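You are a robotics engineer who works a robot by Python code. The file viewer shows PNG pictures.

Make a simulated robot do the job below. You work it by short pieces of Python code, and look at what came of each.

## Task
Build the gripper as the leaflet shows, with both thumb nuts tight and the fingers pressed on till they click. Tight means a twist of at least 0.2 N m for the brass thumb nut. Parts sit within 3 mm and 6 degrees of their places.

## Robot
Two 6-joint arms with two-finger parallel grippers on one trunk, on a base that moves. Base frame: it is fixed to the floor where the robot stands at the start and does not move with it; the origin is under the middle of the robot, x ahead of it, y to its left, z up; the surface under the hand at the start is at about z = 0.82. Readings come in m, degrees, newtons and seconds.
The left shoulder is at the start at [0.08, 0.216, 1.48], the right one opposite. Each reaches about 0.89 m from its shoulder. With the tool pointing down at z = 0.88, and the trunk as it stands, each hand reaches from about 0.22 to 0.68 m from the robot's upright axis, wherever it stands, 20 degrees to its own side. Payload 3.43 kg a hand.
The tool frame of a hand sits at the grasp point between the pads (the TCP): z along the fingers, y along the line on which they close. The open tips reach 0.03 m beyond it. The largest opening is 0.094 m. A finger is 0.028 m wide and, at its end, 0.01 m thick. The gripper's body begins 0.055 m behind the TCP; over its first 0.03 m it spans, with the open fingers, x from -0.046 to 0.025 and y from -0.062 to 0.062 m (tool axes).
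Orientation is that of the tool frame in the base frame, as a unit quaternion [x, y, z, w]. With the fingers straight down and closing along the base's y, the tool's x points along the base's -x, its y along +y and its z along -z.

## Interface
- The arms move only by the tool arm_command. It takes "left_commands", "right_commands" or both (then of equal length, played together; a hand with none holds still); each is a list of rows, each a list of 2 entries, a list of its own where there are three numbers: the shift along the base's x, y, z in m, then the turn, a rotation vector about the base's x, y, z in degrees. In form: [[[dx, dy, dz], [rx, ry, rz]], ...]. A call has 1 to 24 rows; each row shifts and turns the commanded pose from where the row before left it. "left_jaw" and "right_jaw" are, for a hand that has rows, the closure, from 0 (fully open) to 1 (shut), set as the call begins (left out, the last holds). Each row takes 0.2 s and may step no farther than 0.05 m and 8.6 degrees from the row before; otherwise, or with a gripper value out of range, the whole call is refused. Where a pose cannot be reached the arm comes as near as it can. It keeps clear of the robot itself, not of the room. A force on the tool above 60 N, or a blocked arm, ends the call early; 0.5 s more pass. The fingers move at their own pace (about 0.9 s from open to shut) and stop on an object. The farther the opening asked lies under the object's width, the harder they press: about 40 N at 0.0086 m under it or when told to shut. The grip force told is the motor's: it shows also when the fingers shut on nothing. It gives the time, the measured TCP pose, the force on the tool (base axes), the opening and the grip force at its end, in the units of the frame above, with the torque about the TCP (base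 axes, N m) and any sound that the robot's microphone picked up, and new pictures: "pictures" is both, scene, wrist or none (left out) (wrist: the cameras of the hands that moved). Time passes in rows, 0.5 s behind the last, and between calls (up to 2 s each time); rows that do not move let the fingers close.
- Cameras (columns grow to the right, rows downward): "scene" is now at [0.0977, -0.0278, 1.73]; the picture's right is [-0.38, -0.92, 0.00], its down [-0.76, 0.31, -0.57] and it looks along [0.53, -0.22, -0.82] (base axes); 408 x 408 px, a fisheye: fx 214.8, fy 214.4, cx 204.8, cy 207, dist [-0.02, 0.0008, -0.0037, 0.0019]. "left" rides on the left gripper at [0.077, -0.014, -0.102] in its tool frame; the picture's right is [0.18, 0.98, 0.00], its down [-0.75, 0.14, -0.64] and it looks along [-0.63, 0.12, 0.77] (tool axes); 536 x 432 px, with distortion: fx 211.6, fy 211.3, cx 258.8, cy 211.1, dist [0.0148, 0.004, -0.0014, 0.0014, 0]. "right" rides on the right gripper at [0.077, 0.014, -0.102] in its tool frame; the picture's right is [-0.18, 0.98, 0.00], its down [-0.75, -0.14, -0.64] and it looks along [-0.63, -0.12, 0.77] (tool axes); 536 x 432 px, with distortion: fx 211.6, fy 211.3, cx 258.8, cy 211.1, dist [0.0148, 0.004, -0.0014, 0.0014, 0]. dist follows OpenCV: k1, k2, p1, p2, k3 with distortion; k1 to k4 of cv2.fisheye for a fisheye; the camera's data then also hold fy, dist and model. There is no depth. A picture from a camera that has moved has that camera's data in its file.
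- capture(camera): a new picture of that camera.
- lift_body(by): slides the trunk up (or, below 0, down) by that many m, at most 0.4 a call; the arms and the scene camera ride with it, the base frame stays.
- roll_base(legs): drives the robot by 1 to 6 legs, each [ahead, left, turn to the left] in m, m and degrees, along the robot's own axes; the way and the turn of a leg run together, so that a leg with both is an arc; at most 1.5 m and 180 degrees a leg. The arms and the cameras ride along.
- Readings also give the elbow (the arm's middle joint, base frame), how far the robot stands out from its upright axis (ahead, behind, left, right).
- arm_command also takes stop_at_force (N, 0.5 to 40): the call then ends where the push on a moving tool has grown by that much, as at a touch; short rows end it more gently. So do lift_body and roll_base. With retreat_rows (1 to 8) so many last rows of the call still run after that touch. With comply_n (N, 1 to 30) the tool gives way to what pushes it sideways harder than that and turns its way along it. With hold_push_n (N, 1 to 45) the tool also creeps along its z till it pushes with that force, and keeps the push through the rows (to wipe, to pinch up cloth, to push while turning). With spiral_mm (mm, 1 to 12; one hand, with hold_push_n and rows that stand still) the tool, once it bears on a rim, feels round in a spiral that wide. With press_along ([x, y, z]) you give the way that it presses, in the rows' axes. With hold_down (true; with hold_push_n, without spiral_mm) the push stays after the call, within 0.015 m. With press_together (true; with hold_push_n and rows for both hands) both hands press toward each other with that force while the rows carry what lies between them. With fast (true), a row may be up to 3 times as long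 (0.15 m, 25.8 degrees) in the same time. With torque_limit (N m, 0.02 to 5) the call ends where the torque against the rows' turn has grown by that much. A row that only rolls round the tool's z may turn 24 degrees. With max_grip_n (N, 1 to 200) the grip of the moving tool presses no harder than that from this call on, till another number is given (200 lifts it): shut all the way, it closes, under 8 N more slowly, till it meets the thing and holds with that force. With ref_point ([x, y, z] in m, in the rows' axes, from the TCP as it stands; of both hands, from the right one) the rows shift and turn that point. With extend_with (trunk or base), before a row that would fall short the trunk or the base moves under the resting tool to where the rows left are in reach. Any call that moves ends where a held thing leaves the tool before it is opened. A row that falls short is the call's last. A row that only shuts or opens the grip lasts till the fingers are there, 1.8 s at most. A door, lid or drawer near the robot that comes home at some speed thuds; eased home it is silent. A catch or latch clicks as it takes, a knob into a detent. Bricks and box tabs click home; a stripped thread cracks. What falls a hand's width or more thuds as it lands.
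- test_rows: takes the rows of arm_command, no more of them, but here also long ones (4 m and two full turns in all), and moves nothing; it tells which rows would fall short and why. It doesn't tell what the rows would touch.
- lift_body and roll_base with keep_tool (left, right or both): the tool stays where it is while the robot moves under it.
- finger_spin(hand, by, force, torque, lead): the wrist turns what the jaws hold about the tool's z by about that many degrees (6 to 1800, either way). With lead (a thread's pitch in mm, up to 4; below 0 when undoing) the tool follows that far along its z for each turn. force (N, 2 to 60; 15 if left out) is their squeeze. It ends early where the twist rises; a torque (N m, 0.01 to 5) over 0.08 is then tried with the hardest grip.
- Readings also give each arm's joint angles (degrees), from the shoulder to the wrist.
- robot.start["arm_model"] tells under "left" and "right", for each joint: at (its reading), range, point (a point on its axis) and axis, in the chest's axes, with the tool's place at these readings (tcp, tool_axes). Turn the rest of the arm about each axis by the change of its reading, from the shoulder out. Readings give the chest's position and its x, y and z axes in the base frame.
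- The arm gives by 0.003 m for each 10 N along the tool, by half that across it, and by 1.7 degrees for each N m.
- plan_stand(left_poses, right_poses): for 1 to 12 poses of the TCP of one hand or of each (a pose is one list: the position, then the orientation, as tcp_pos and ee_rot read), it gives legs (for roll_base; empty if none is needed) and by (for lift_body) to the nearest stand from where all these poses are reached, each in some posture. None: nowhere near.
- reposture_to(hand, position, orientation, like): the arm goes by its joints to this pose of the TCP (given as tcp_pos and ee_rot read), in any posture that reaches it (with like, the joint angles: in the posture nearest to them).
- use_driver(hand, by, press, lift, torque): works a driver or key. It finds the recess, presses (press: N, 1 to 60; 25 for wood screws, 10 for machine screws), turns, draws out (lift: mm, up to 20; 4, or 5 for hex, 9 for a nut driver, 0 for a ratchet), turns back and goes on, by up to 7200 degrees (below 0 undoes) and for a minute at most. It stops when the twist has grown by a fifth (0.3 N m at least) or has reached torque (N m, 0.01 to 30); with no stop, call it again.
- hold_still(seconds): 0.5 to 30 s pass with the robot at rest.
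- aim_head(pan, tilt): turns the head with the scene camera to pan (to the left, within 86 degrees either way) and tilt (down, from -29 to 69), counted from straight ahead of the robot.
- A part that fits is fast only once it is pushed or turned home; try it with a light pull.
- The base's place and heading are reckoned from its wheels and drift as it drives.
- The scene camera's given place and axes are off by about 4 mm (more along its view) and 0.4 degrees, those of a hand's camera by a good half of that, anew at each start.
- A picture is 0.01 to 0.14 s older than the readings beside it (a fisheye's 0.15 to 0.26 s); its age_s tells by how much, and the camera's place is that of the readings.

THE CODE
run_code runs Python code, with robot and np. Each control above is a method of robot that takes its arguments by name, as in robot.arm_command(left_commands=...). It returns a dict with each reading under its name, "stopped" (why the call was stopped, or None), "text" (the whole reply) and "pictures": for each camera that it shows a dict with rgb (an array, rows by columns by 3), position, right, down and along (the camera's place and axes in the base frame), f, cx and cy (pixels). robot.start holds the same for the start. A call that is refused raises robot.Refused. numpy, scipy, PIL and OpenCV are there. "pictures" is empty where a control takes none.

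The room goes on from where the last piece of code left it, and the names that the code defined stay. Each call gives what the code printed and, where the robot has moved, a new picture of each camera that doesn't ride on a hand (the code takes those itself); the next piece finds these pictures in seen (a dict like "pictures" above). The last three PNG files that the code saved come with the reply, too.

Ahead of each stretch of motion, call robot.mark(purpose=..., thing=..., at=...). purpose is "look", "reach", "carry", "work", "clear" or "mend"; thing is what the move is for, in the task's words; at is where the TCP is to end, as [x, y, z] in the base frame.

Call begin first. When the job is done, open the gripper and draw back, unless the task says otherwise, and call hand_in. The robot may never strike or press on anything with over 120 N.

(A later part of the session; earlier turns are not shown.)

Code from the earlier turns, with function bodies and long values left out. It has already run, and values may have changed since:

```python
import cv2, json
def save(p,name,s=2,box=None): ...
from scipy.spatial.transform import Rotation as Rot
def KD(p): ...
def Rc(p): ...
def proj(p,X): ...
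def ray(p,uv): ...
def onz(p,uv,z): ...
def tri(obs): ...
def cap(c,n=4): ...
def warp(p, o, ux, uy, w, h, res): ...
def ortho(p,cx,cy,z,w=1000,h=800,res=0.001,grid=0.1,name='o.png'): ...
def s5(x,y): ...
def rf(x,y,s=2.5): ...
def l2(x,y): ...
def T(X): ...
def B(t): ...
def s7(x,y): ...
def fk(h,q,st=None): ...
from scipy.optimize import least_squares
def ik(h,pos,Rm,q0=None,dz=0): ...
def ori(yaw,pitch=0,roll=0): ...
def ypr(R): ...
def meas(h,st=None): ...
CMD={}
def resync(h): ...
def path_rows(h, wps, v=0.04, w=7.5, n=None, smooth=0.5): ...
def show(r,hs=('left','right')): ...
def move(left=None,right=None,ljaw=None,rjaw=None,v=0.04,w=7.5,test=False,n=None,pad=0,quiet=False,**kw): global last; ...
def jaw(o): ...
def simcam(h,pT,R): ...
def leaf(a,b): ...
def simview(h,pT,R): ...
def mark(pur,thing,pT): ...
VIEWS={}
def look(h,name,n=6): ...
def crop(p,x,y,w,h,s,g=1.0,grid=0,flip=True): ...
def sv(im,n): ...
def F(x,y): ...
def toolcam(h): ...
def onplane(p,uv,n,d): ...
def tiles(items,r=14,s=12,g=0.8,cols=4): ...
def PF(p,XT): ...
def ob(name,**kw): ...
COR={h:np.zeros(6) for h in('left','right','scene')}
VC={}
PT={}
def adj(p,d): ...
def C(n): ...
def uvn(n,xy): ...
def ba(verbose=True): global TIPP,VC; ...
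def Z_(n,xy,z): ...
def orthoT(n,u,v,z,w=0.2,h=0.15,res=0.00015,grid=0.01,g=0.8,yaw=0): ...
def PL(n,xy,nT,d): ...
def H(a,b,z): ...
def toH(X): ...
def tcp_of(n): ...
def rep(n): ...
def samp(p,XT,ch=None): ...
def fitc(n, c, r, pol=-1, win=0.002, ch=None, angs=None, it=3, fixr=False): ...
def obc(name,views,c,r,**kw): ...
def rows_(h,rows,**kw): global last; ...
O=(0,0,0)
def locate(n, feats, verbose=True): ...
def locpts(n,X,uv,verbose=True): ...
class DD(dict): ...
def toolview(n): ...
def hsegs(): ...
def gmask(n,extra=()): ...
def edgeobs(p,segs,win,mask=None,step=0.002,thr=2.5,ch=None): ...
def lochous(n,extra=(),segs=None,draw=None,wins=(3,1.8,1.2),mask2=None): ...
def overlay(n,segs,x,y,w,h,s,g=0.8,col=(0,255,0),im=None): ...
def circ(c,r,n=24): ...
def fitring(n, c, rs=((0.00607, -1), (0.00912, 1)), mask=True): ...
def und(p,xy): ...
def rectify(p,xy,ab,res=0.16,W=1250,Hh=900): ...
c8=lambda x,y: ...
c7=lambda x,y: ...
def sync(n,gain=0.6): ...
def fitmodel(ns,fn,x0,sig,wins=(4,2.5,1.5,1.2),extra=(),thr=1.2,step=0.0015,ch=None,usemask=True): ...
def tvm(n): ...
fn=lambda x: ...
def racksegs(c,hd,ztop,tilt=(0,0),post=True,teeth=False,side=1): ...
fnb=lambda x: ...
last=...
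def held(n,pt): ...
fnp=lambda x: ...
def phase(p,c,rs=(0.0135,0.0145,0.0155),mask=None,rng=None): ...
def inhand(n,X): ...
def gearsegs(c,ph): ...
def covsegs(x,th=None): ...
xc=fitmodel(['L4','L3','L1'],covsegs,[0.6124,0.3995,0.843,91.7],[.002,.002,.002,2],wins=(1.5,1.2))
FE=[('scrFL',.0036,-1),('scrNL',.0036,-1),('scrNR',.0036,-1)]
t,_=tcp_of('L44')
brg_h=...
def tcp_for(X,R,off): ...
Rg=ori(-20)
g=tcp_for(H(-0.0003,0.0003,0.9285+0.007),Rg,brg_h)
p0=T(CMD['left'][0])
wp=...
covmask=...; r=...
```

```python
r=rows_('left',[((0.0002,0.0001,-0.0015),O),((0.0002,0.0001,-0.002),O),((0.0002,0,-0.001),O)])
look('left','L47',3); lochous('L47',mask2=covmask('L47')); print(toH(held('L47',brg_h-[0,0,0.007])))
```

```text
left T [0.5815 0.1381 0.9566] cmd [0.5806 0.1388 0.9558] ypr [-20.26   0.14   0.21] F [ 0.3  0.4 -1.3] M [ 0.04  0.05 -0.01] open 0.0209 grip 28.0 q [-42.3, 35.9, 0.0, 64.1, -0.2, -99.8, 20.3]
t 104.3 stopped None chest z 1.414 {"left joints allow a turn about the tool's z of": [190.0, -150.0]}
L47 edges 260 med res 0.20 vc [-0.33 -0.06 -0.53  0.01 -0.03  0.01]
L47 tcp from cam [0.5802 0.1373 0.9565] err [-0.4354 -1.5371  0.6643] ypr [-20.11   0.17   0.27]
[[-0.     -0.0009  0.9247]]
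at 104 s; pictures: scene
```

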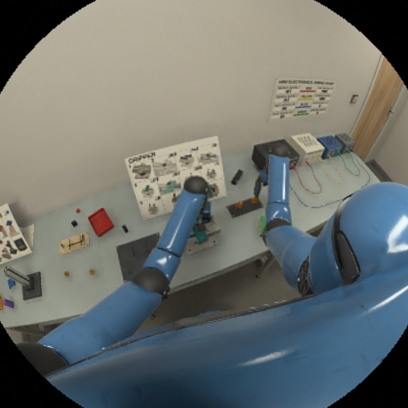

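```python
r=rows_('left',[((-0.0001,0.0004,0),O),((0,0.0003,-0.0002),O)]+[((0,0,-0.0008),O)]*14,stop_at_force=2.5)
look('left','L48',3); lochous('L48',mask2=covmask('L48')); print(toH(held('L48',brg_h-[0,0,0.007])))
print(fitring('L48',held('L48',brg_h)))
sv(crop(L48,225,215,105,75,10,0.7,10),'a.png')
```

```text
left T [0.58   0.1384 0.9472] cmd [0.5806 0.1386 0.9477] ypr [-20.26   0.08   0.31] F [ 0.4  0.2 -0.2] M [-0.02 -0.04 -0.02] open 0.0209 grip 27.4 q [-42.3, 35.5, 0.0, 63.4, -0.2, -98.8, 20.3]
t 107.6 stopped stopped in row 14 (left hand): the force on the tool changed by as much as was asked; the commanded pose now lies on the row's line, as far along as the tool got chest z 1.414 {"left joints allow a turn about the tool's z of": [190.0, -150.0], 'stopped in row 14 (left hand)': "the force on the tool changed by as much as was asked; the commanded pose now lies on the row's line, as far along as the tool got"}
L48 edges 255 med res 0.12 vc [ 0.4  -0.13 -0.24  0.01 -0.    0.01]
L48 tcp from cam [0.5793 0.1387 0.949 ] err [-1.2598  0.1616  1.314 ] ypr [-20.18   0.21   0.15]
[[-0.0009  0.0004  0.9172]]
[578.5283 139.3273 924.2165   0.1066  -0.3525]
at 108 s; pictures: scene, a.png
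```

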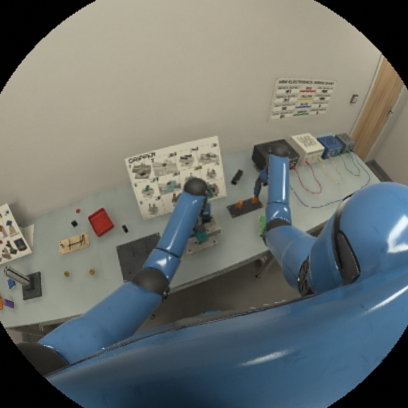

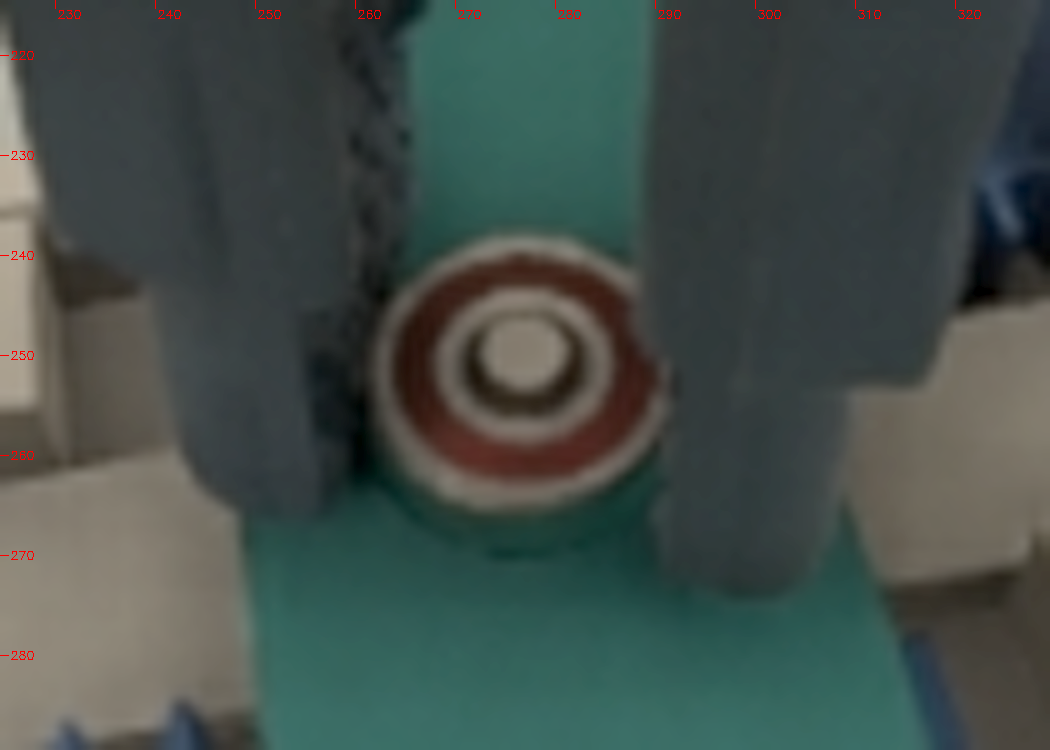

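```python
def covsegs2(x,L,W,circs=True):
    R=Rot.from_euler('Z',x[3],degrees=True).as_matrix(); o=np.array(x[:3]); f=lambda s,t,z:o+R@np.array([s,t,z])*1e-3
    S=[(f(-59,s*W,0),f(59,s*W,0)) for s in(1,-1)]+[(f(s*L,-19,0),f(s*L,19,0)) for s in(1,-1)]
    if circs:
        for c,r_ in(((48,0,0),3.55),((-48,0,0),3.55)): S+=[(f(*a),f(*b)) for a,b in circ(np.array(c,float),r_,16)]
    return S
xx=fitmodel(['L4','L3','L1','L35','L28'],lambda x:covsegs2(x,x[4],x[5]),np.r_[xc,61.3,20.8],[.002,.002,.002,2,2,2],wins=(1.5,1.2))
x=fitmodel(['L42','L46','L48'],lambda x:covsegs2(x,xx[4],xx[5],False),np.r_[H(0,0,0.918),1.5],[.002,.002,.002,2],wins=(1.5,1.2)); print(toH(x[:3]))
sv(np.hstack([overlay('L48',circ(x[:3],0.01135,36),245,230,65,50,11,g=0.45),crop(L48,245,230,65,50,11,0.45)]),'a.png')
```

```text
fit [ 0.6123  0.3994  0.843  91.466  62.0319 20.9477] n 726 med 0.18
fit [0.5789 0.1395 0.9176 1.3278] n 371 med 0.19
[[-0.0004  0.0006  0.9176]]
at 108 s; pictures: a.png
```

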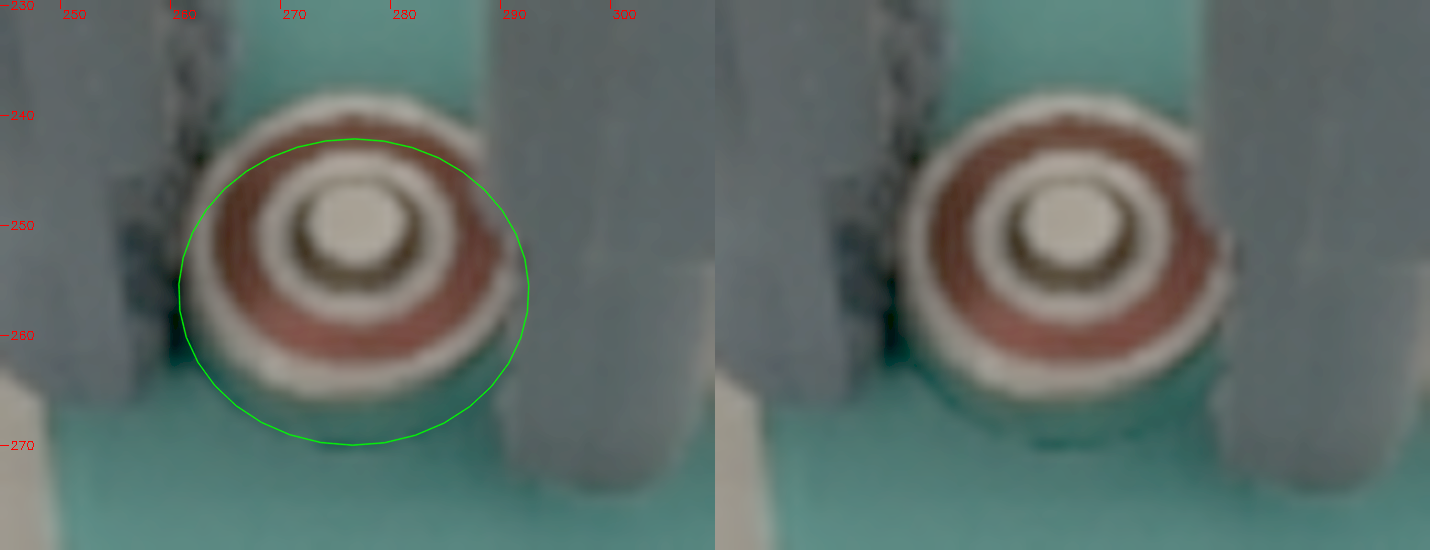

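```python
r=rows_('left',[((0.0002,0.0001,-0.0001),O),((0.0002,0,-0.0003),O),((0.0002,0,-0.0003),O)]+[((0,0,-0.0006),O)]*6,stop_at_force=4)
look('left','L49',3); lochous('L49',mask2=covmask('L49')); print(toH(held('L49',brg_h-[0,0,0.007])))
print(fitring('L49',held('L49',brg_h)))
sv(crop(L49,225,215,105,75,10,0.6,10),'a.png')
```

```text
left T [0.5829 0.1392 0.9475] cmd [0.5827 0.139  0.9475] ypr [-20.26   0.14   0.21] F [-0.4  0.5  0.8] M [-0.06  0.02  0.02] open 0.0209 grip 27.6 q [-42.2, 35.7, 0.0, 62.9, -0.2, -98.5, 20.2]
t 109.7 stopped stopped in row 8 (left hand): the force on the tool changed by as much as was asked; the commanded pose now lies on the row's line, as far along as the tool got chest z 1.414 {"left joints allow a turn about the tool's z of": [190.0, -150.0], 'stopped in row 8 (left hand)': "the force on the tool changed by as much as was asked; the commanded pose now lies on the row's line, as far along as the tool got"}
L49 edges 255 med res 0.11 vc [ 0.05  0.09 -0.86  0.01 -0.01  0.01]
L49 tcp from cam [0.5804 0.1385 0.9479] err [-2.2869 -0.4447  0.4112] ypr [-20.2    0.11   0.13]
[[0.0002 0.0002 0.9161]]
[579.5939 139.1717 923.0819   0.0278  -0.2413]
at 110 s; pictures: scene, a.png
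```

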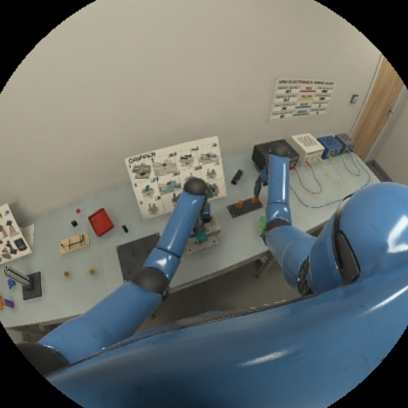

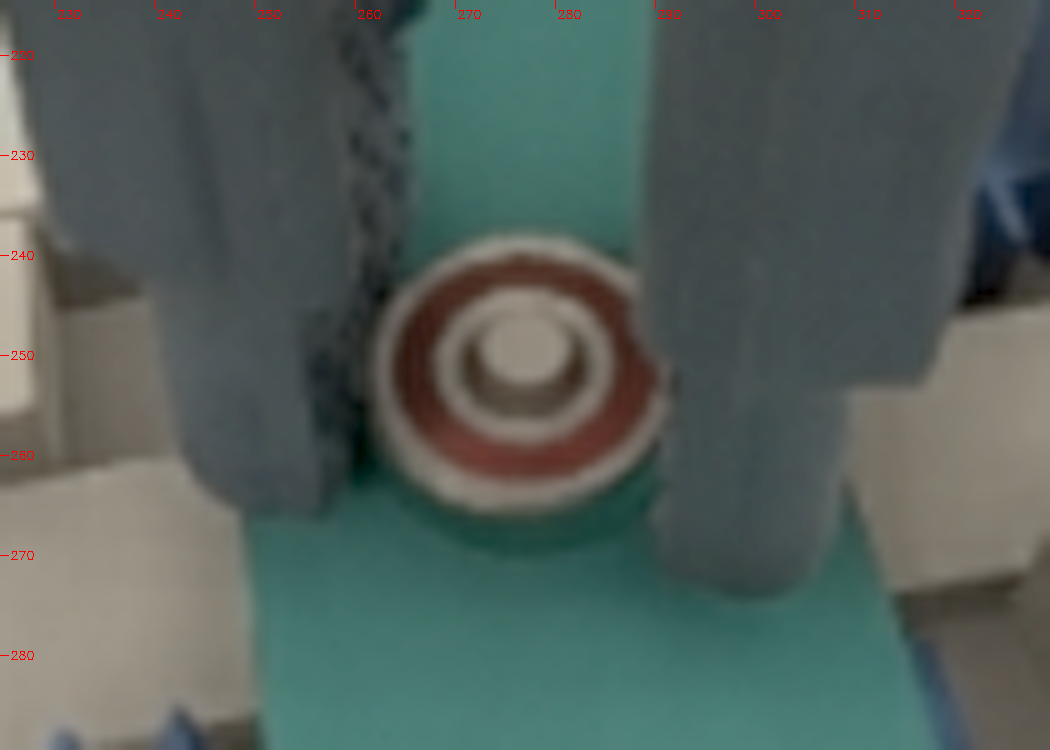

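```python
mark('clear','the second bearing',H(0,0,0.975))
sync('L49',0.8)
r=rows_('left',[((0,0,0.0003),O),(O,O),(O,O),((0,0,0.004),O),((0,0,0.013),O),((0,0,0.01),O)],left_jaw=jaw(0.038))
look('left','L50',6); lochous('L50',mask2=covmask('L50'))
x=fitring('L50',H(0,0,0.9206)); print(x,toH(x[:3]*1e-3))
c,rr,e=fitc('L50',H(0,0,0.9252),0.0029,win=0.001,ch=(1,0,0)); print(toH(c),rr,e)
x=fitmodel(['L50'],lambda x:covsegs2(x,xx[4],xx[5],False),np.r_[H(0,0,0.9176),1.5],[.002,.002,.0001,2],wins=(1.5,1.2)); print(toH(x[:3]))
sv(crop(L50,225,225,105,75,12,0.6,10),'a.png')
```

```text
left T [0.5823 0.1365 0.9749] cmd [0.5809 0.1386 0.9751] ypr [-20.26   0.14   0.21] F [ 0.4  0.3 -0.3] M [ 0.02 -0.01  0.01] open 0.0378 grip 0.1 q [-42.3, 36.2, 0.0, 67.1, -0.2, -103.1, 20.3]
t 111.8 stopped None chest z 1.414 {"left joints allow a turn about the tool's z of": [190.0, -150.0]}
L50 edges 237 med res 0.11 vc [ 0.35 -0.02 -1.48  0.01  0.01 -0.02]
L50 tcp from cam [0.5802 0.1373 0.9765] err [-0.6718 -1.2964  1.3717] ypr [-20.22   0.25   0.09]
[579.6479 139.1068 920.6003  -0.1892  -0.2063] [[0.0003 0.0002 0.9206]]
[[0.0006 0.0001 0.9252]] 0.0032123428036883194 0.13951765069642016
fit [0.5791 0.1391 0.9176 1.3358] n 152 med 0.13
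[[-0.0003  0.0002  0.9176]]
at 112 s; pictures: scene, a.png
```

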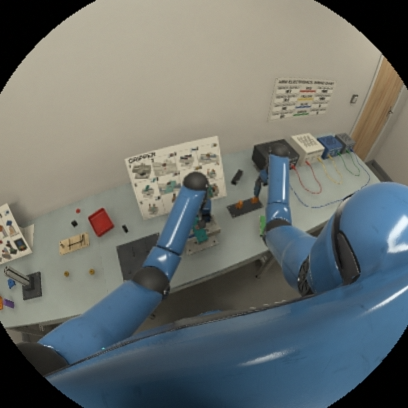

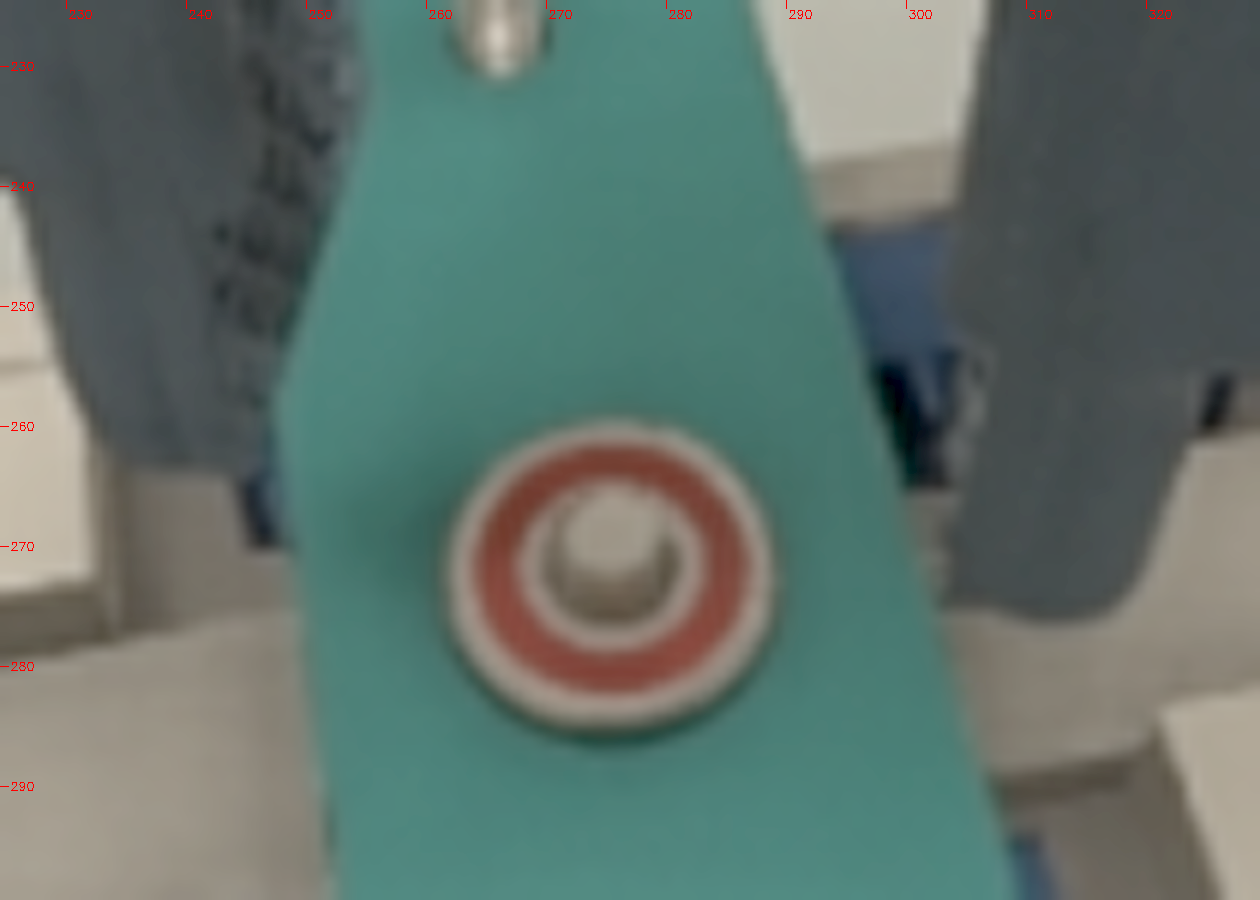

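```python
for n,xy in(('L1',(209.5,393.7)),('L1',(101,334.4)),('L22',(178,211.5))):
    c=Z_(n,[xy],0.833)[0]; print(n,fitc(n,c,0.003,pol=1,win=0.0015),fitc(n,c,0.012,ch=(1,1,-2),win=0.002))
look('scene','S4',6)
print(Z_('S4',[(91.5,271.5),(66,273.5)],0.83))
sv(np.hstack([crop(L22,158,195,45,45,14,0.7,10),crop(L23,142,175,45,45,14,0.7,10)]),'a.png')
sv(crop(S4,40,190,140,120,8,1,10),'b.png')
```

```text
L1 (array([0.5683, 0.6426, 0.833 ]), np.float64(0.00310164447497392), 0.05898920691965802) (array([0.5683, 0.6423, 0.833 ]), np.float64(0.012576448879212694), 0.05422941616849836)
L1 (array([0.5911, 0.7826, 0.833 ]), np.float64(0.0030792634482656915), 0.04175458818117799) (array([0.5907, 0.7814, 0.833 ]), np.float64(0.012878854294112296), 0.14836185990904377)
L22 (array([0.588 , 0.7817, 0.833 ]), np.float64(0.002996047181523535), 0.08008173933914944) (array([0.5879, 0.7823, 0.833 ]), np.float64(0.012504497552414236), 0.1717815957958911)
[[0.576  0.6433 0.83  ]
 [0.6001 0.7857 0.83  ]]
at 112 s; pictures: a.png, b.png
```

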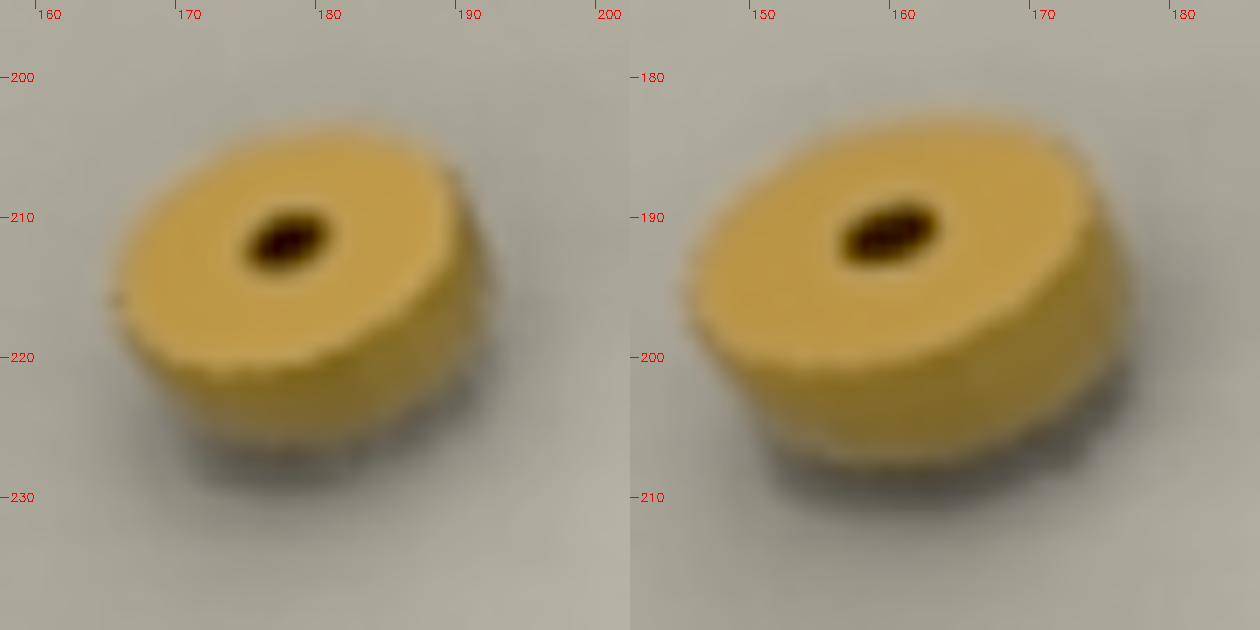

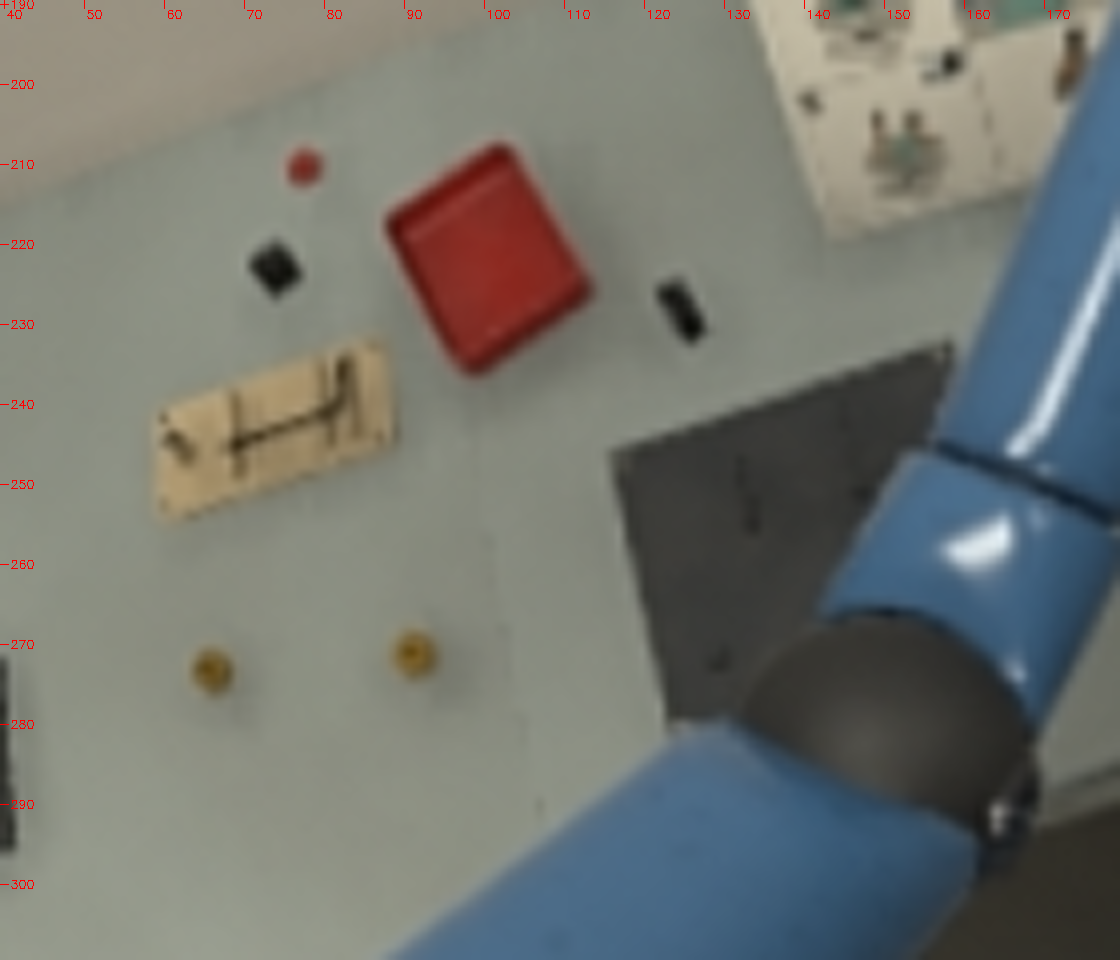

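```python
sync('L50',0.5)
wp=[((0.577,0.27,0.968),ori(-15)),((0.569,0.62,0.905),ori(0)),((0.568,0.640,0.872),ori(1.5))]
r=move(left=wp,test=True,v=0.045)
if 'every row' in r['text']:
    mark('reach','the first thumb nut',(0.568,0.6425,0.8545))
    r=move(left=wp,v=0.045)
    look('left','L51',4); rep('L51')
    sv(crop(L51,60,170,476,200,3,0.8,20),'a.png')
    print(fitc('L51',(0.568,0.6425,0.833),0.0125,ch=(1,1,-2),win=0.004))
```

```text
13 rows; every row is in reach
left T [0.5691 0.6378 0.8693] cmd [0.568 0.64  0.872] ypr [ 1.32 -0.11 -0.04] F [ 0.1 -0.3  0.2] M [-0.02  0.01 -0.01] open 0.0378 grip 0.0 q [16.3, 13.0, 0.0, 84.5, 0.0, -97.6, -16.6]
t 114.9 stopped None chest z 1.414 {"left joints allow a turn about the tool's z of": [150.0, -180.0]}
L51 tcp from cam [0.5696 0.6364 0.8695] err [ 1.561  -3.6209 -2.5412] ypr [ 1.39 -0.08 -0.08]
(array([0.5683, 0.6421, 0.833 ]), np.float64(0.012882341886454169), 0.22947150669258304)
at 115 s; pictures: scene, a.png
```

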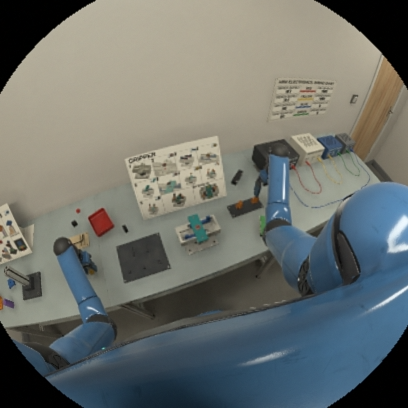

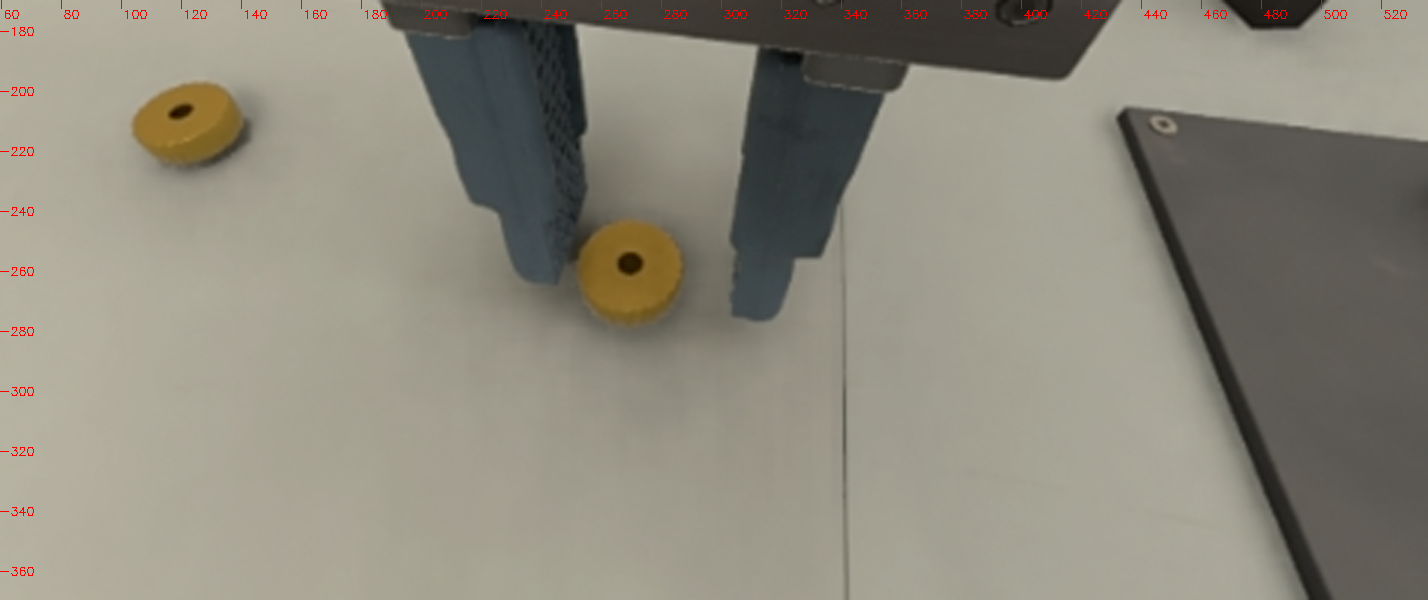

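```python
def minba(views,pts,fixed={},samez=()):
    # pts: name -> {view:xy}; fixed: name -> bench point. Adjusts the views' small pose errors and the free points
    free=[k for k in pts if k not in fixed]; X0=np.array([T(tri([(C(v),uvn(v,xy)) for v,xy in pts[k].items()])[0]) for k in free])
    def f(x):
        vc=dict(zip(views,x[:6*len(views)].reshape(-1,6))); X=dict(zip(free,x[6*len(views):].reshape(-1,3)*1e-3)); X.update(fixed); res=[]
        for k in pts:
            for v,xy in pts[k].items():
                p=adj(VIEWS[v],COR[VIEWS[v]['hand']]+vc[v]) if v in vc else C(v); res.append((proj(p,B(X[k]))[0]-uvn(v,xy))/0.25)
        for v in views: res.append(vc[v]/np.repeat((1.0,0.08),3))
        for g in samez: z=np.array([X[k][2] for k in g]); res.append((z-z.mean())/0.0001)
        return np.concatenate(res)
    s=least_squares(f,np.r_[np.zeros(6*len(views)),X0.ravel()*1e3],loss='soft_l1',f_scale=2)
    for v,d in zip(views,s.x[:6*len(views)].reshape(-1,6)): VC[v]=d; print(v,np.round(d,2))
    for k,X in zip(free,s.x[6*len(views):].reshape(-1,3)*1e-3): PT[k]=X; print(k,X)
    print('res',np.round(s.fun[:2*sum(len(p) for p in pts.values())]*0.25,1))
def cxy(n,c,r,**kw): return tuple(PF(C(n),fitc(n,c,r,**kw)[0])[0])
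pts={'nut1':{n:cxy(n,Z_(n,[xy],0.833)[0],0.003,pol=1,win=0.0015) for n,xy in(('L1',(209.5,393.7)),('L51',(269.5,257.3)))},
     'nut2':{n:cxy(n,Z_(n,[xy],0.833)[0],0.003,pol=1,win=0.0015) for n,xy in(('L1',(101,334.4)),('L51',(119.8,206.6)))},
     'scrFL':{n:cxy(n,PT['scrFL'],0.0036,win=0.0025) for n in('L1','L51')}}
minba(['L51'],pts,{'scrFL':PT['scrFL']},[('nut1','nut2')]); rep('L51')
print(fitc('L51',PT['nut1'],0.0125,ch=(1,1,-2),win=0.001,angs=np.arange(-95,96,5)),fitc('L1',PT['nut1'],0.0125,ch=(1,1,-2),win=0.001))
print(inhand('L51',PT['nut1']))
sv(overlay('L51',circ(PT['nut1'],0.0125)+circ(PT['nut1']-[0,0,0.012],0.0125),240,232,60,55,14),'a.png')
```

```text
L51 [ 0.25  0.01  0.48 -0.   -0.    0.03]
nut1 [0.5684 0.6423 0.8341]
nut2 [0.591  0.7818 0.834 ]
res [-0.1  0.   0.  -0.1  0.1 -0.1 -0.   0.1 -0.1 -0.   0.  -0. ]
L51 tcp from cam [0.5698 0.6367 0.8691] err [ 1.8222 -3.3124 -2.9011] ypr [ 1.37 -0.08 -0.06]
(array([0.5679, 0.6422, 0.8341]), np.float64(0.012645489279575895), 0.09757423048265684) (array([0.5684, 0.6421, 0.8341]), np.float64(0.012528111489238245), 0.060904135904972685)
[-0.0013  0.0057 -0.035 ]
at 115 s; pictures: a.png
```

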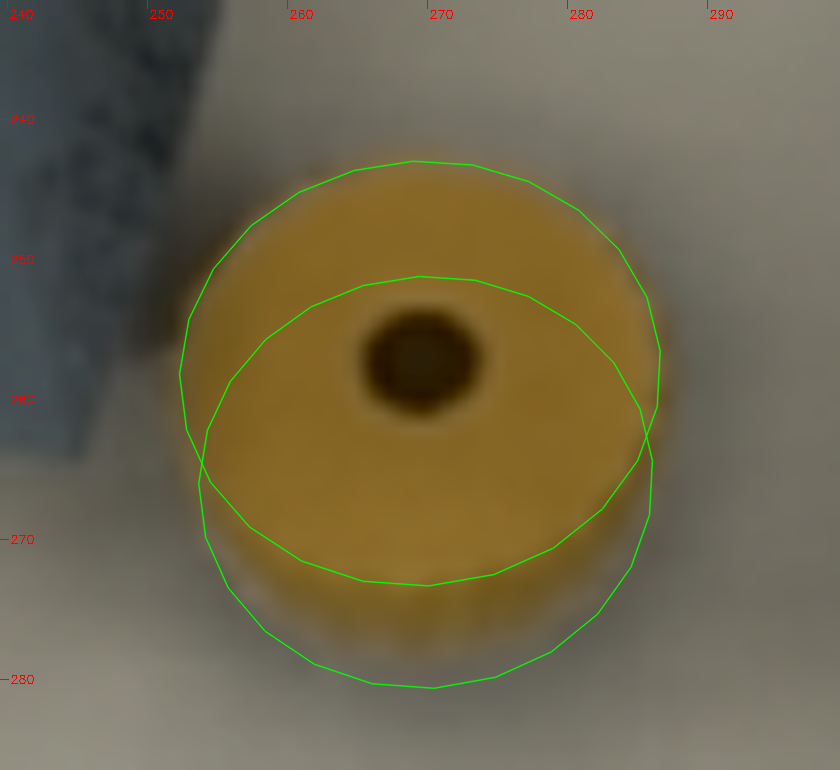

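```python
r=rows_('left',[((-0.0005,0.003,-0.002),O),((-0.0004,0.002,-0.004),O),((0,0,-0.005),O),((0,0,-0.0024),O)])
def locnut(n,others,held_=None):
    pts={k:{n:cxy(n,PT[k],0.003,pol=1,win=0.003)} for k in others if k.startswith('nut')}
    pts.update({k:{n:cxy(n,PT[k],0.0036,win=0.003)} for k in others if k.startswith('scr')})
    locpts(n,[B(PT[k]) for k in pts],[F(*pts[k][n]) for k in pts])
look('left','L52',3); locnut('L52',['nut1','nut2','scrFL']); print(inhand('L52',PT['nut1']))
```

```text
left T [0.5679 0.6442 0.8577] cmd [0.5671 0.645  0.8586] ypr [ 1.32 -0.    0.  ] F [0.5 0.5 0.5] M [-0.01 -0.02  0.  ] open 0.0378 grip 0.1 q [17.2, 13.2, 0.0, 82.1, 0.0, -95.4, -17.5]
t 116.1 stopped None chest z 1.414 {"left joints allow a turn about the tool's z of": [150.0, -190.0]}
L52 vc [ 0.05  0.07  0.93  0.    0.02 -0.01] res [-0.1  0.  -0.  -0.   0.1  0. ]
L52 tcp from cam [0.5693 0.6437 0.8576] err [ 2.1647 -1.3026 -0.9966] ypr [ 1.33 -0.08 -0.05]
[-0.0009 -0.0014 -0.0236]
at 116 s; pictures: scene
```

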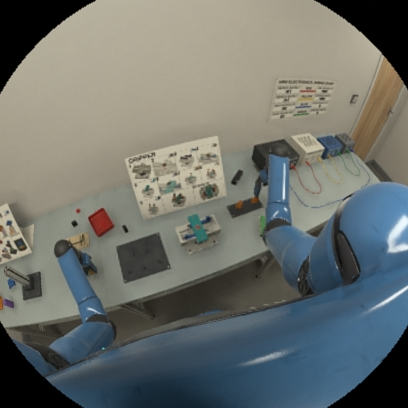

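```python
r=rows_('left',[((-0.0003,-0.0002,-0.001),O),((-0.0003,-0.0002,-0.001),O)])
look('left','L53',3); locnut('L53',['nut1','nut2','scrFL']); o=inhand('L53',PT['nut1']); print(o)
if abs(o[0])<0.0008:
    r=rows_('left',[(O,O)],left_jaw=1,max_grip_n=40)
    look('left','L54',4); locnut('L54',['nut2','scrFL'])
    nut_h=inhand('L54',fitc('L54',PT['nut1'],0.003,pol=1,win=0.003)[0]); print(nut_h)
    sv(crop(L54,225,215,105,75,10,0.7,10),'a.png')
```

```text
left T [0.5685 0.6438 0.856 ] cmd [0.5665 0.6446 0.8566] ypr [ 1.32 -0.    0.  ] F [ 0.1 -0.6 -0.7] M [ 0.04  0.01 -0.05] open 0.0378 grip 0.0 q [17.2, 13.2, 0.0, 81.6, 0.0, -95.0, -17.5]
t 116.9 stopped None chest z 1.414 {"left joints allow a turn about the tool's z of": [150.0, -190.0]}
L53 vc [-0.44  0.88  0.82 -0.02 -0.04  0.05] res [ 0.1  0.1 -0.1  0.1 -0.  -0.1]
L53 tcp from cam [0.5692 0.6435 0.8553] err [ 2.7063 -1.0754 -1.2868] ypr [ 1.42 -0.15 -0.04]
[-0.0008 -0.0012 -0.0213]
at 117 s; pictures: scene
```

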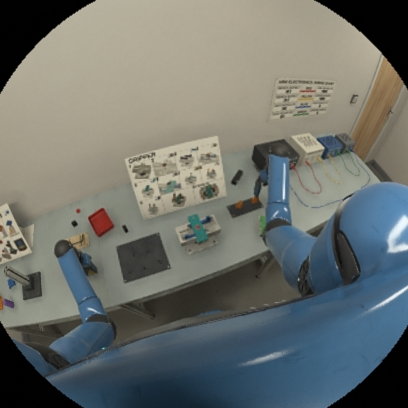

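```python
r=rows_('left',[(O,O)],left_jaw=1,max_grip_n=40)
look('left','L54',4); locnut('L54',['nut2','scrFL'])
nut_h=inhand('L54',fitc('L54',PT['nut1'],0.003,pol=1,win=0.003)[0]); print(nut_h)
sv(crop(L54,225,215,105,75,10,0.7,10),'b.png')
if 0.02<last['left_opening']<0.027:
    sync('L54',0.7)
    Rg=ori(1.5); g=tcp_for(H(0.048,0,0.9295+0.004+0.012),Rg,nut_h); p0=T(CMD['left'][0])
    wp=[(p0+[0.0,-0.004,0.025],Rg),((0.61,0.28,0.975),Rg),(g+[0,0.012,0.012],Rg),(g,Rg)]
    r=move(left=wp,test=True,v=0.04)
    if 'every row' in r['text']:
        mark('carry','the first thumb nut',H(0.048,0,0.962))
        r=move(left=wp,v=0.04)
        look('left','L55',4); lochous('L55',mask2=covmask('L55'))
        print(fitc(toolview('L55'),nut_h,0.003,pol=1,win=0.0015),toH(held('L55',nut_h-[0,0,0.012])))
        sv(overlay('L55',hsegs(),100,200,340,232,4),'a.png')
```

```text
left T [0.5687 0.6437 0.8556] cmd [0.5665 0.6446 0.8566] ypr [ 1.32 -0.11 -0.04] F [ 0.1 -0.3  0.1] M [-0.03  0.   -0.01] open 0.0241 grip 40.2 q [17.2, 13.3, 0.0, 81.5, 0.0, -94.9, -17.5]
t 117.7 stopped None chest z 1.414 {'left_mean force': [0.11, -0.05, 0.24], 'right_mean force': [-0.12, 0.1, 0.08], "left joints allow a turn about the tool's z of": [150.0, -190.0]}
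L54 vc [-0.59  0.87  0.82 -0.03 -0.03  0.04] res [-0.1  0.2  0.  -0. ]
L54 tcp from cam [0.5695 0.6434 0.8549] err [ 3.0007 -1.2324 -1.6974] ypr [ 1.42 -0.16 -0.04]
[-0.0012  0.0002 -0.0209]
15 rows; every row is in reach
left T [0.6271 0.1413 0.9659] cmd [0.6286 0.14   0.9664] ypr [ 1.32 -0.    0.  ] F [ 0.3 -0.   0.5] M [-0.01  0.01  0.01] open 0.0243 grip 39.8 q [-39.1, 43.5, 0.0, 52.2, 0.1, -95.7, 38.8]
t 121.2 stopped None chest z 1.414 {"left joints allow a turn about the tool's z of": [210.0, -130.0]}
L55 edges 274 med res 0.20 vc [ 0.62  0.29 -1.53  0.02  0.01  0.03]
L55 tcp from cam [0.626  0.1403 0.9666] err [-2.5487  0.3134  0.2325] ypr [ 1.43 -0.04 -0.11]
(array([-0.0011,  0.0002, -0.0209]), np.float64(0.003141491766543982), 0.04235380886919013) [[0.0454 0.0003 0.9337]]
at 121 s; pictures: scene, b.png, a.png
```

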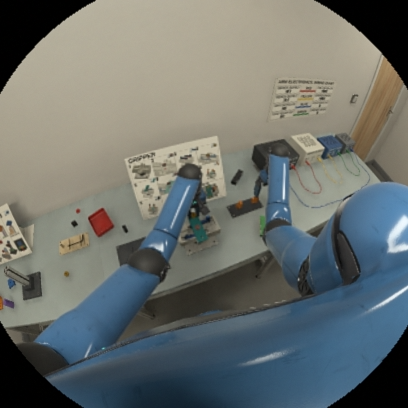

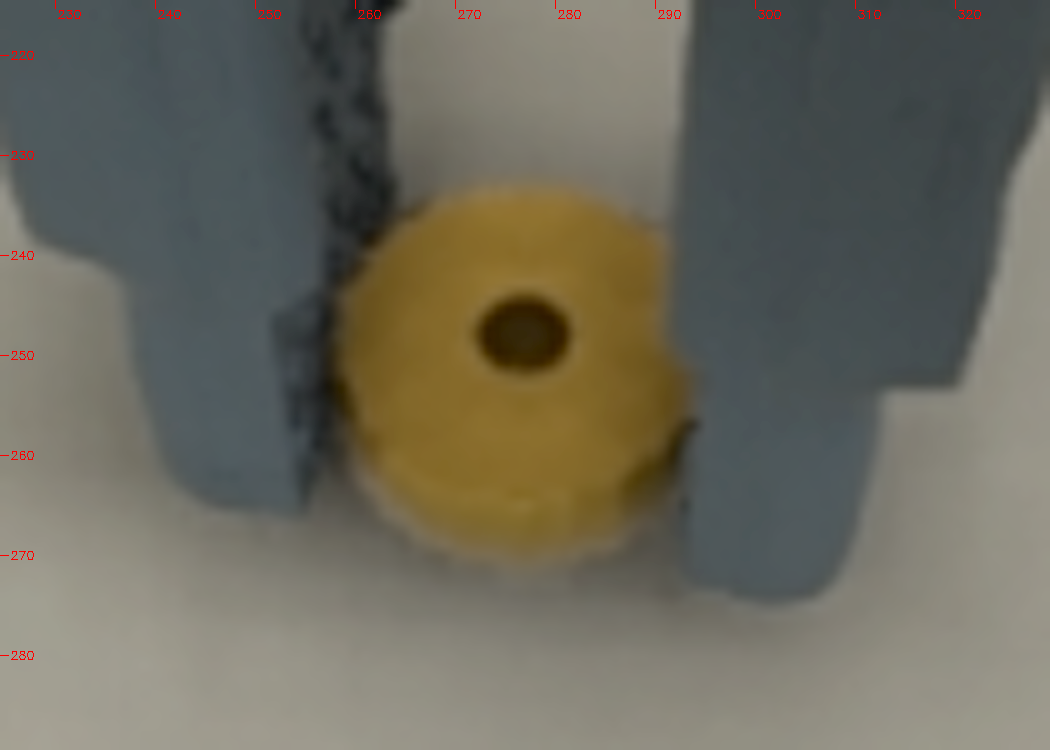

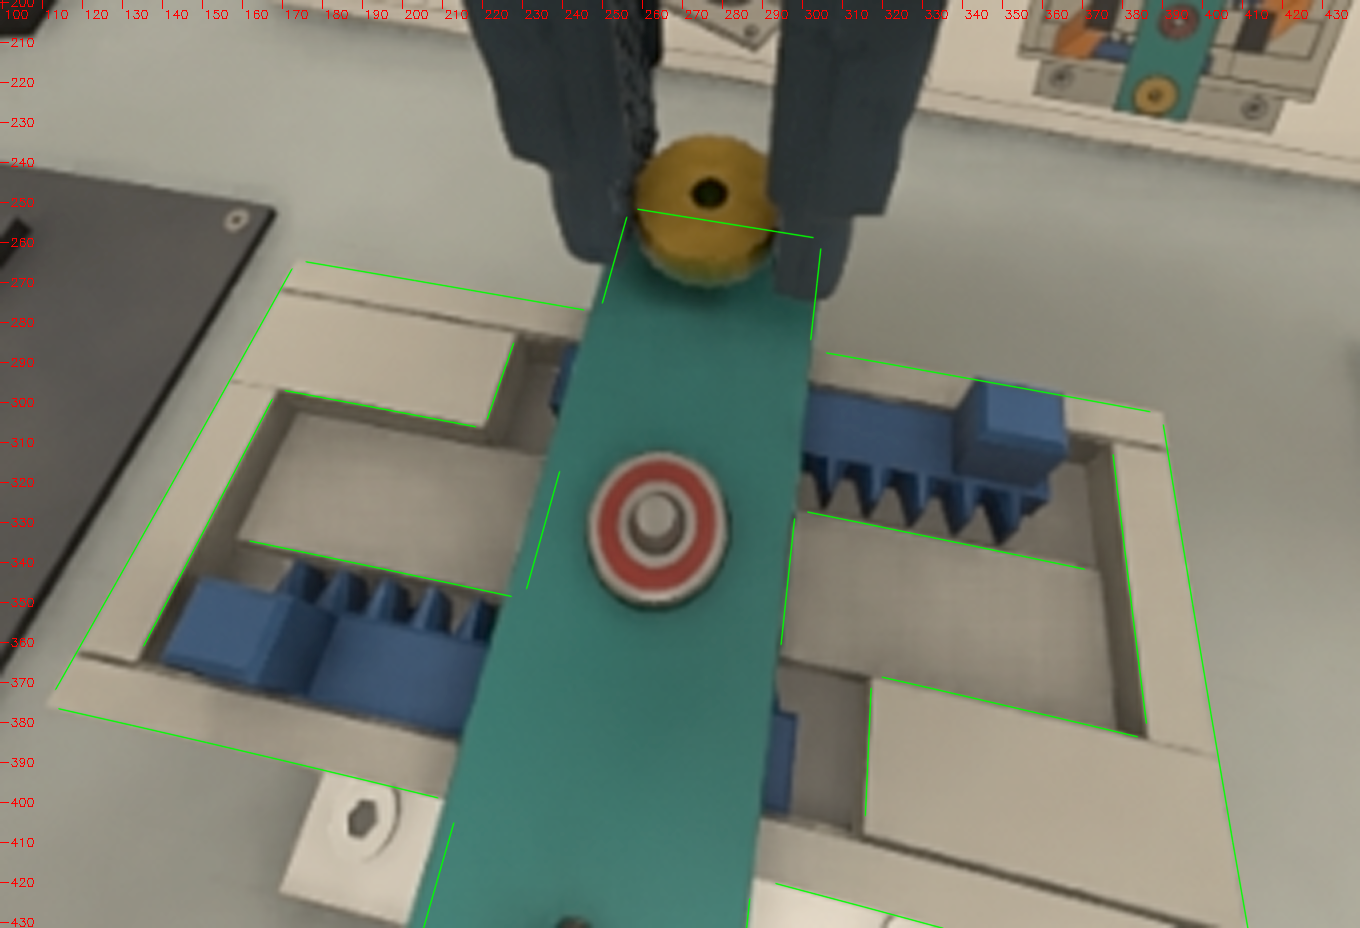

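```python
r=rows_('left',[((0.0011,-0.0002,-0.0008),O),((0.001,-0.0001,-0.0008),O)])
def nutchk(n,k=3):
    look('left',n,k); lochous(n,[(-.015,.015,-.014,.014,.019,.034)],mask2=covmask(n)); c=fitc(toolview(n),nut_h,0.003,pol=1,win=0.0015); print('in hand',c,'nut bottom',toH(held(n,nut_h-[0,0,0.012]))*1e3)
nutchk('L56')
```

```text
left T [0.6311 0.1399 0.964 ] cmd [0.6307 0.1397 0.9648] ypr [ 1.32 -0.    0.  ] F [-0.5 -0.4  1.1] M [-0.    0.04 -0.01] open 0.0243 grip 40.1 q [-38.9, 44.1, 0.0, 50.7, 0.1, -94.8, 38.7]
t 122.0 stopped None chest z 1.414 {"left joints allow a turn about the tool's z of": [210.0, -130.0]}
L56 edges 273 med res 0.20 vc [ 0.32 -0.16 -0.62  0.02  0.01  0.01]
L56 tcp from cam [0.6288 0.1402 0.9645] err [-1.8805  0.5121 -0.2907] ypr [ 1.42 -0.14 -0.08]
in hand (array([-0.0011,  0.0002, -0.0209]), np.float64(0.00314094980295744), 0.04244154832397265) nut bottom [[ 48.1467   0.1615 931.611 ]]
at 122 s; pictures: scene
```

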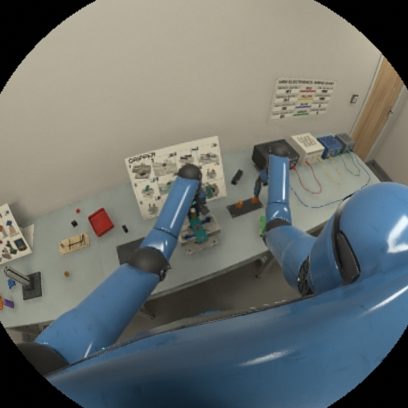

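```python
r=rows_('left',[((0,0,-0.0007),O)]*16,stop_at_force=3)
nutchk('L57')
```

```text
left T [0.6302 0.1406 0.9559] cmd [0.6306 0.1407 0.956 ] ypr [ 1.32 -0.11 -0.04] F [-1.6  0.9  0.5] M [-0.02  0.04  0.01] open 0.0243 grip 39.8 q [-38.9, 44.2, 0.0, 49.0, 0.2, -93.3, 38.6]
t 125.5 stopped stopped in row 15 (left hand): the force on the tool changed by as much as was asked; the commanded pose now lies on the row's line, as far along as the tool got chest z 1.414 {"left joints allow a turn about the tool's z of": [210.0, -130.0], 'stopped in row 15 (left hand)': "the force on the tool changed by as much as was asked; the commanded pose now lies on the row's line, as far along as the tool got"}
L57 edges 269 med res 0.20 vc [ 0.09 -0.11 -1.05  0.02 -0.01  0.03]
L57 tcp from cam [0.6287 0.14   0.9567] err [-1.8769 -0.773   0.6433] ypr [ 1.42 -0.21  0.  ]
in hand (array([-0.0013,  0.0002, -0.0209]), np.float64(0.0031216574445596893), 0.03973085685707377) nut bottom [[ 47.9693  -0.0061 923.8032]]
at 125 s; pictures: scene
```

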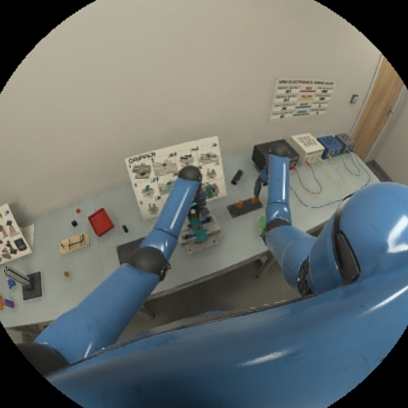

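```python
mark('work','the first thumb nut',H(0.048,0,0.95))
t,R=tcp_of('L57'); rp=B(H(0.048,0,t[2])-t); print(rp)
try:
    r=rows_('left',[(O,(0,0,-20))]*9,hold_push_n=3,torque_limit=0.15,ref_point=[float(x) for x in rp])
except robot.Refused as e:
    print('refused',e)
    r=rows_('left',[(O,(0,0,-7.5))]*24,hold_push_n=3,torque_limit=0.15,ref_point=[float(x) for x in rp])
nutchk('L58')
sv(overlay('L58',hsegs(),100,170,340,200,4),'a.png')
```

```text
[-0.0009  0.001   0.    ]
left T [0.6271 0.1401 0.9556] cmd [0.6267 0.1398 0.9562] ypr [-178.79   -0.15    0.07] F [-3.8 -1.4  3. ] M [-0.04  0.07  0.01] open 0.0243 grip 40.1 q [-39.2, 43.5, 0.0, 50.3, 0.1, -93.7, -141.1]
t 127.9 stopped None chest z 1.4143 {"left joints allow a turn about the tool's z of": [30.0, -310.0]}
L58 edges 132 med res 0.11 vc [ 1.58 -0.37 -0.77  0.01  0.04  0.  ]
L58 tcp from cam [0.6262 0.1404 0.9562] err [-0.5419  0.5996  0.0076] ypr [-178.59    0.08    0.12]
in hand (array([-0.0013,  0.0002, -0.0209]), np.float64(0.00321721615563144), 0.04070879304004745) nut bottom [[ 47.9474  -0.0365 923.3268]]
at 128 s; pictures: scene, a.png
```

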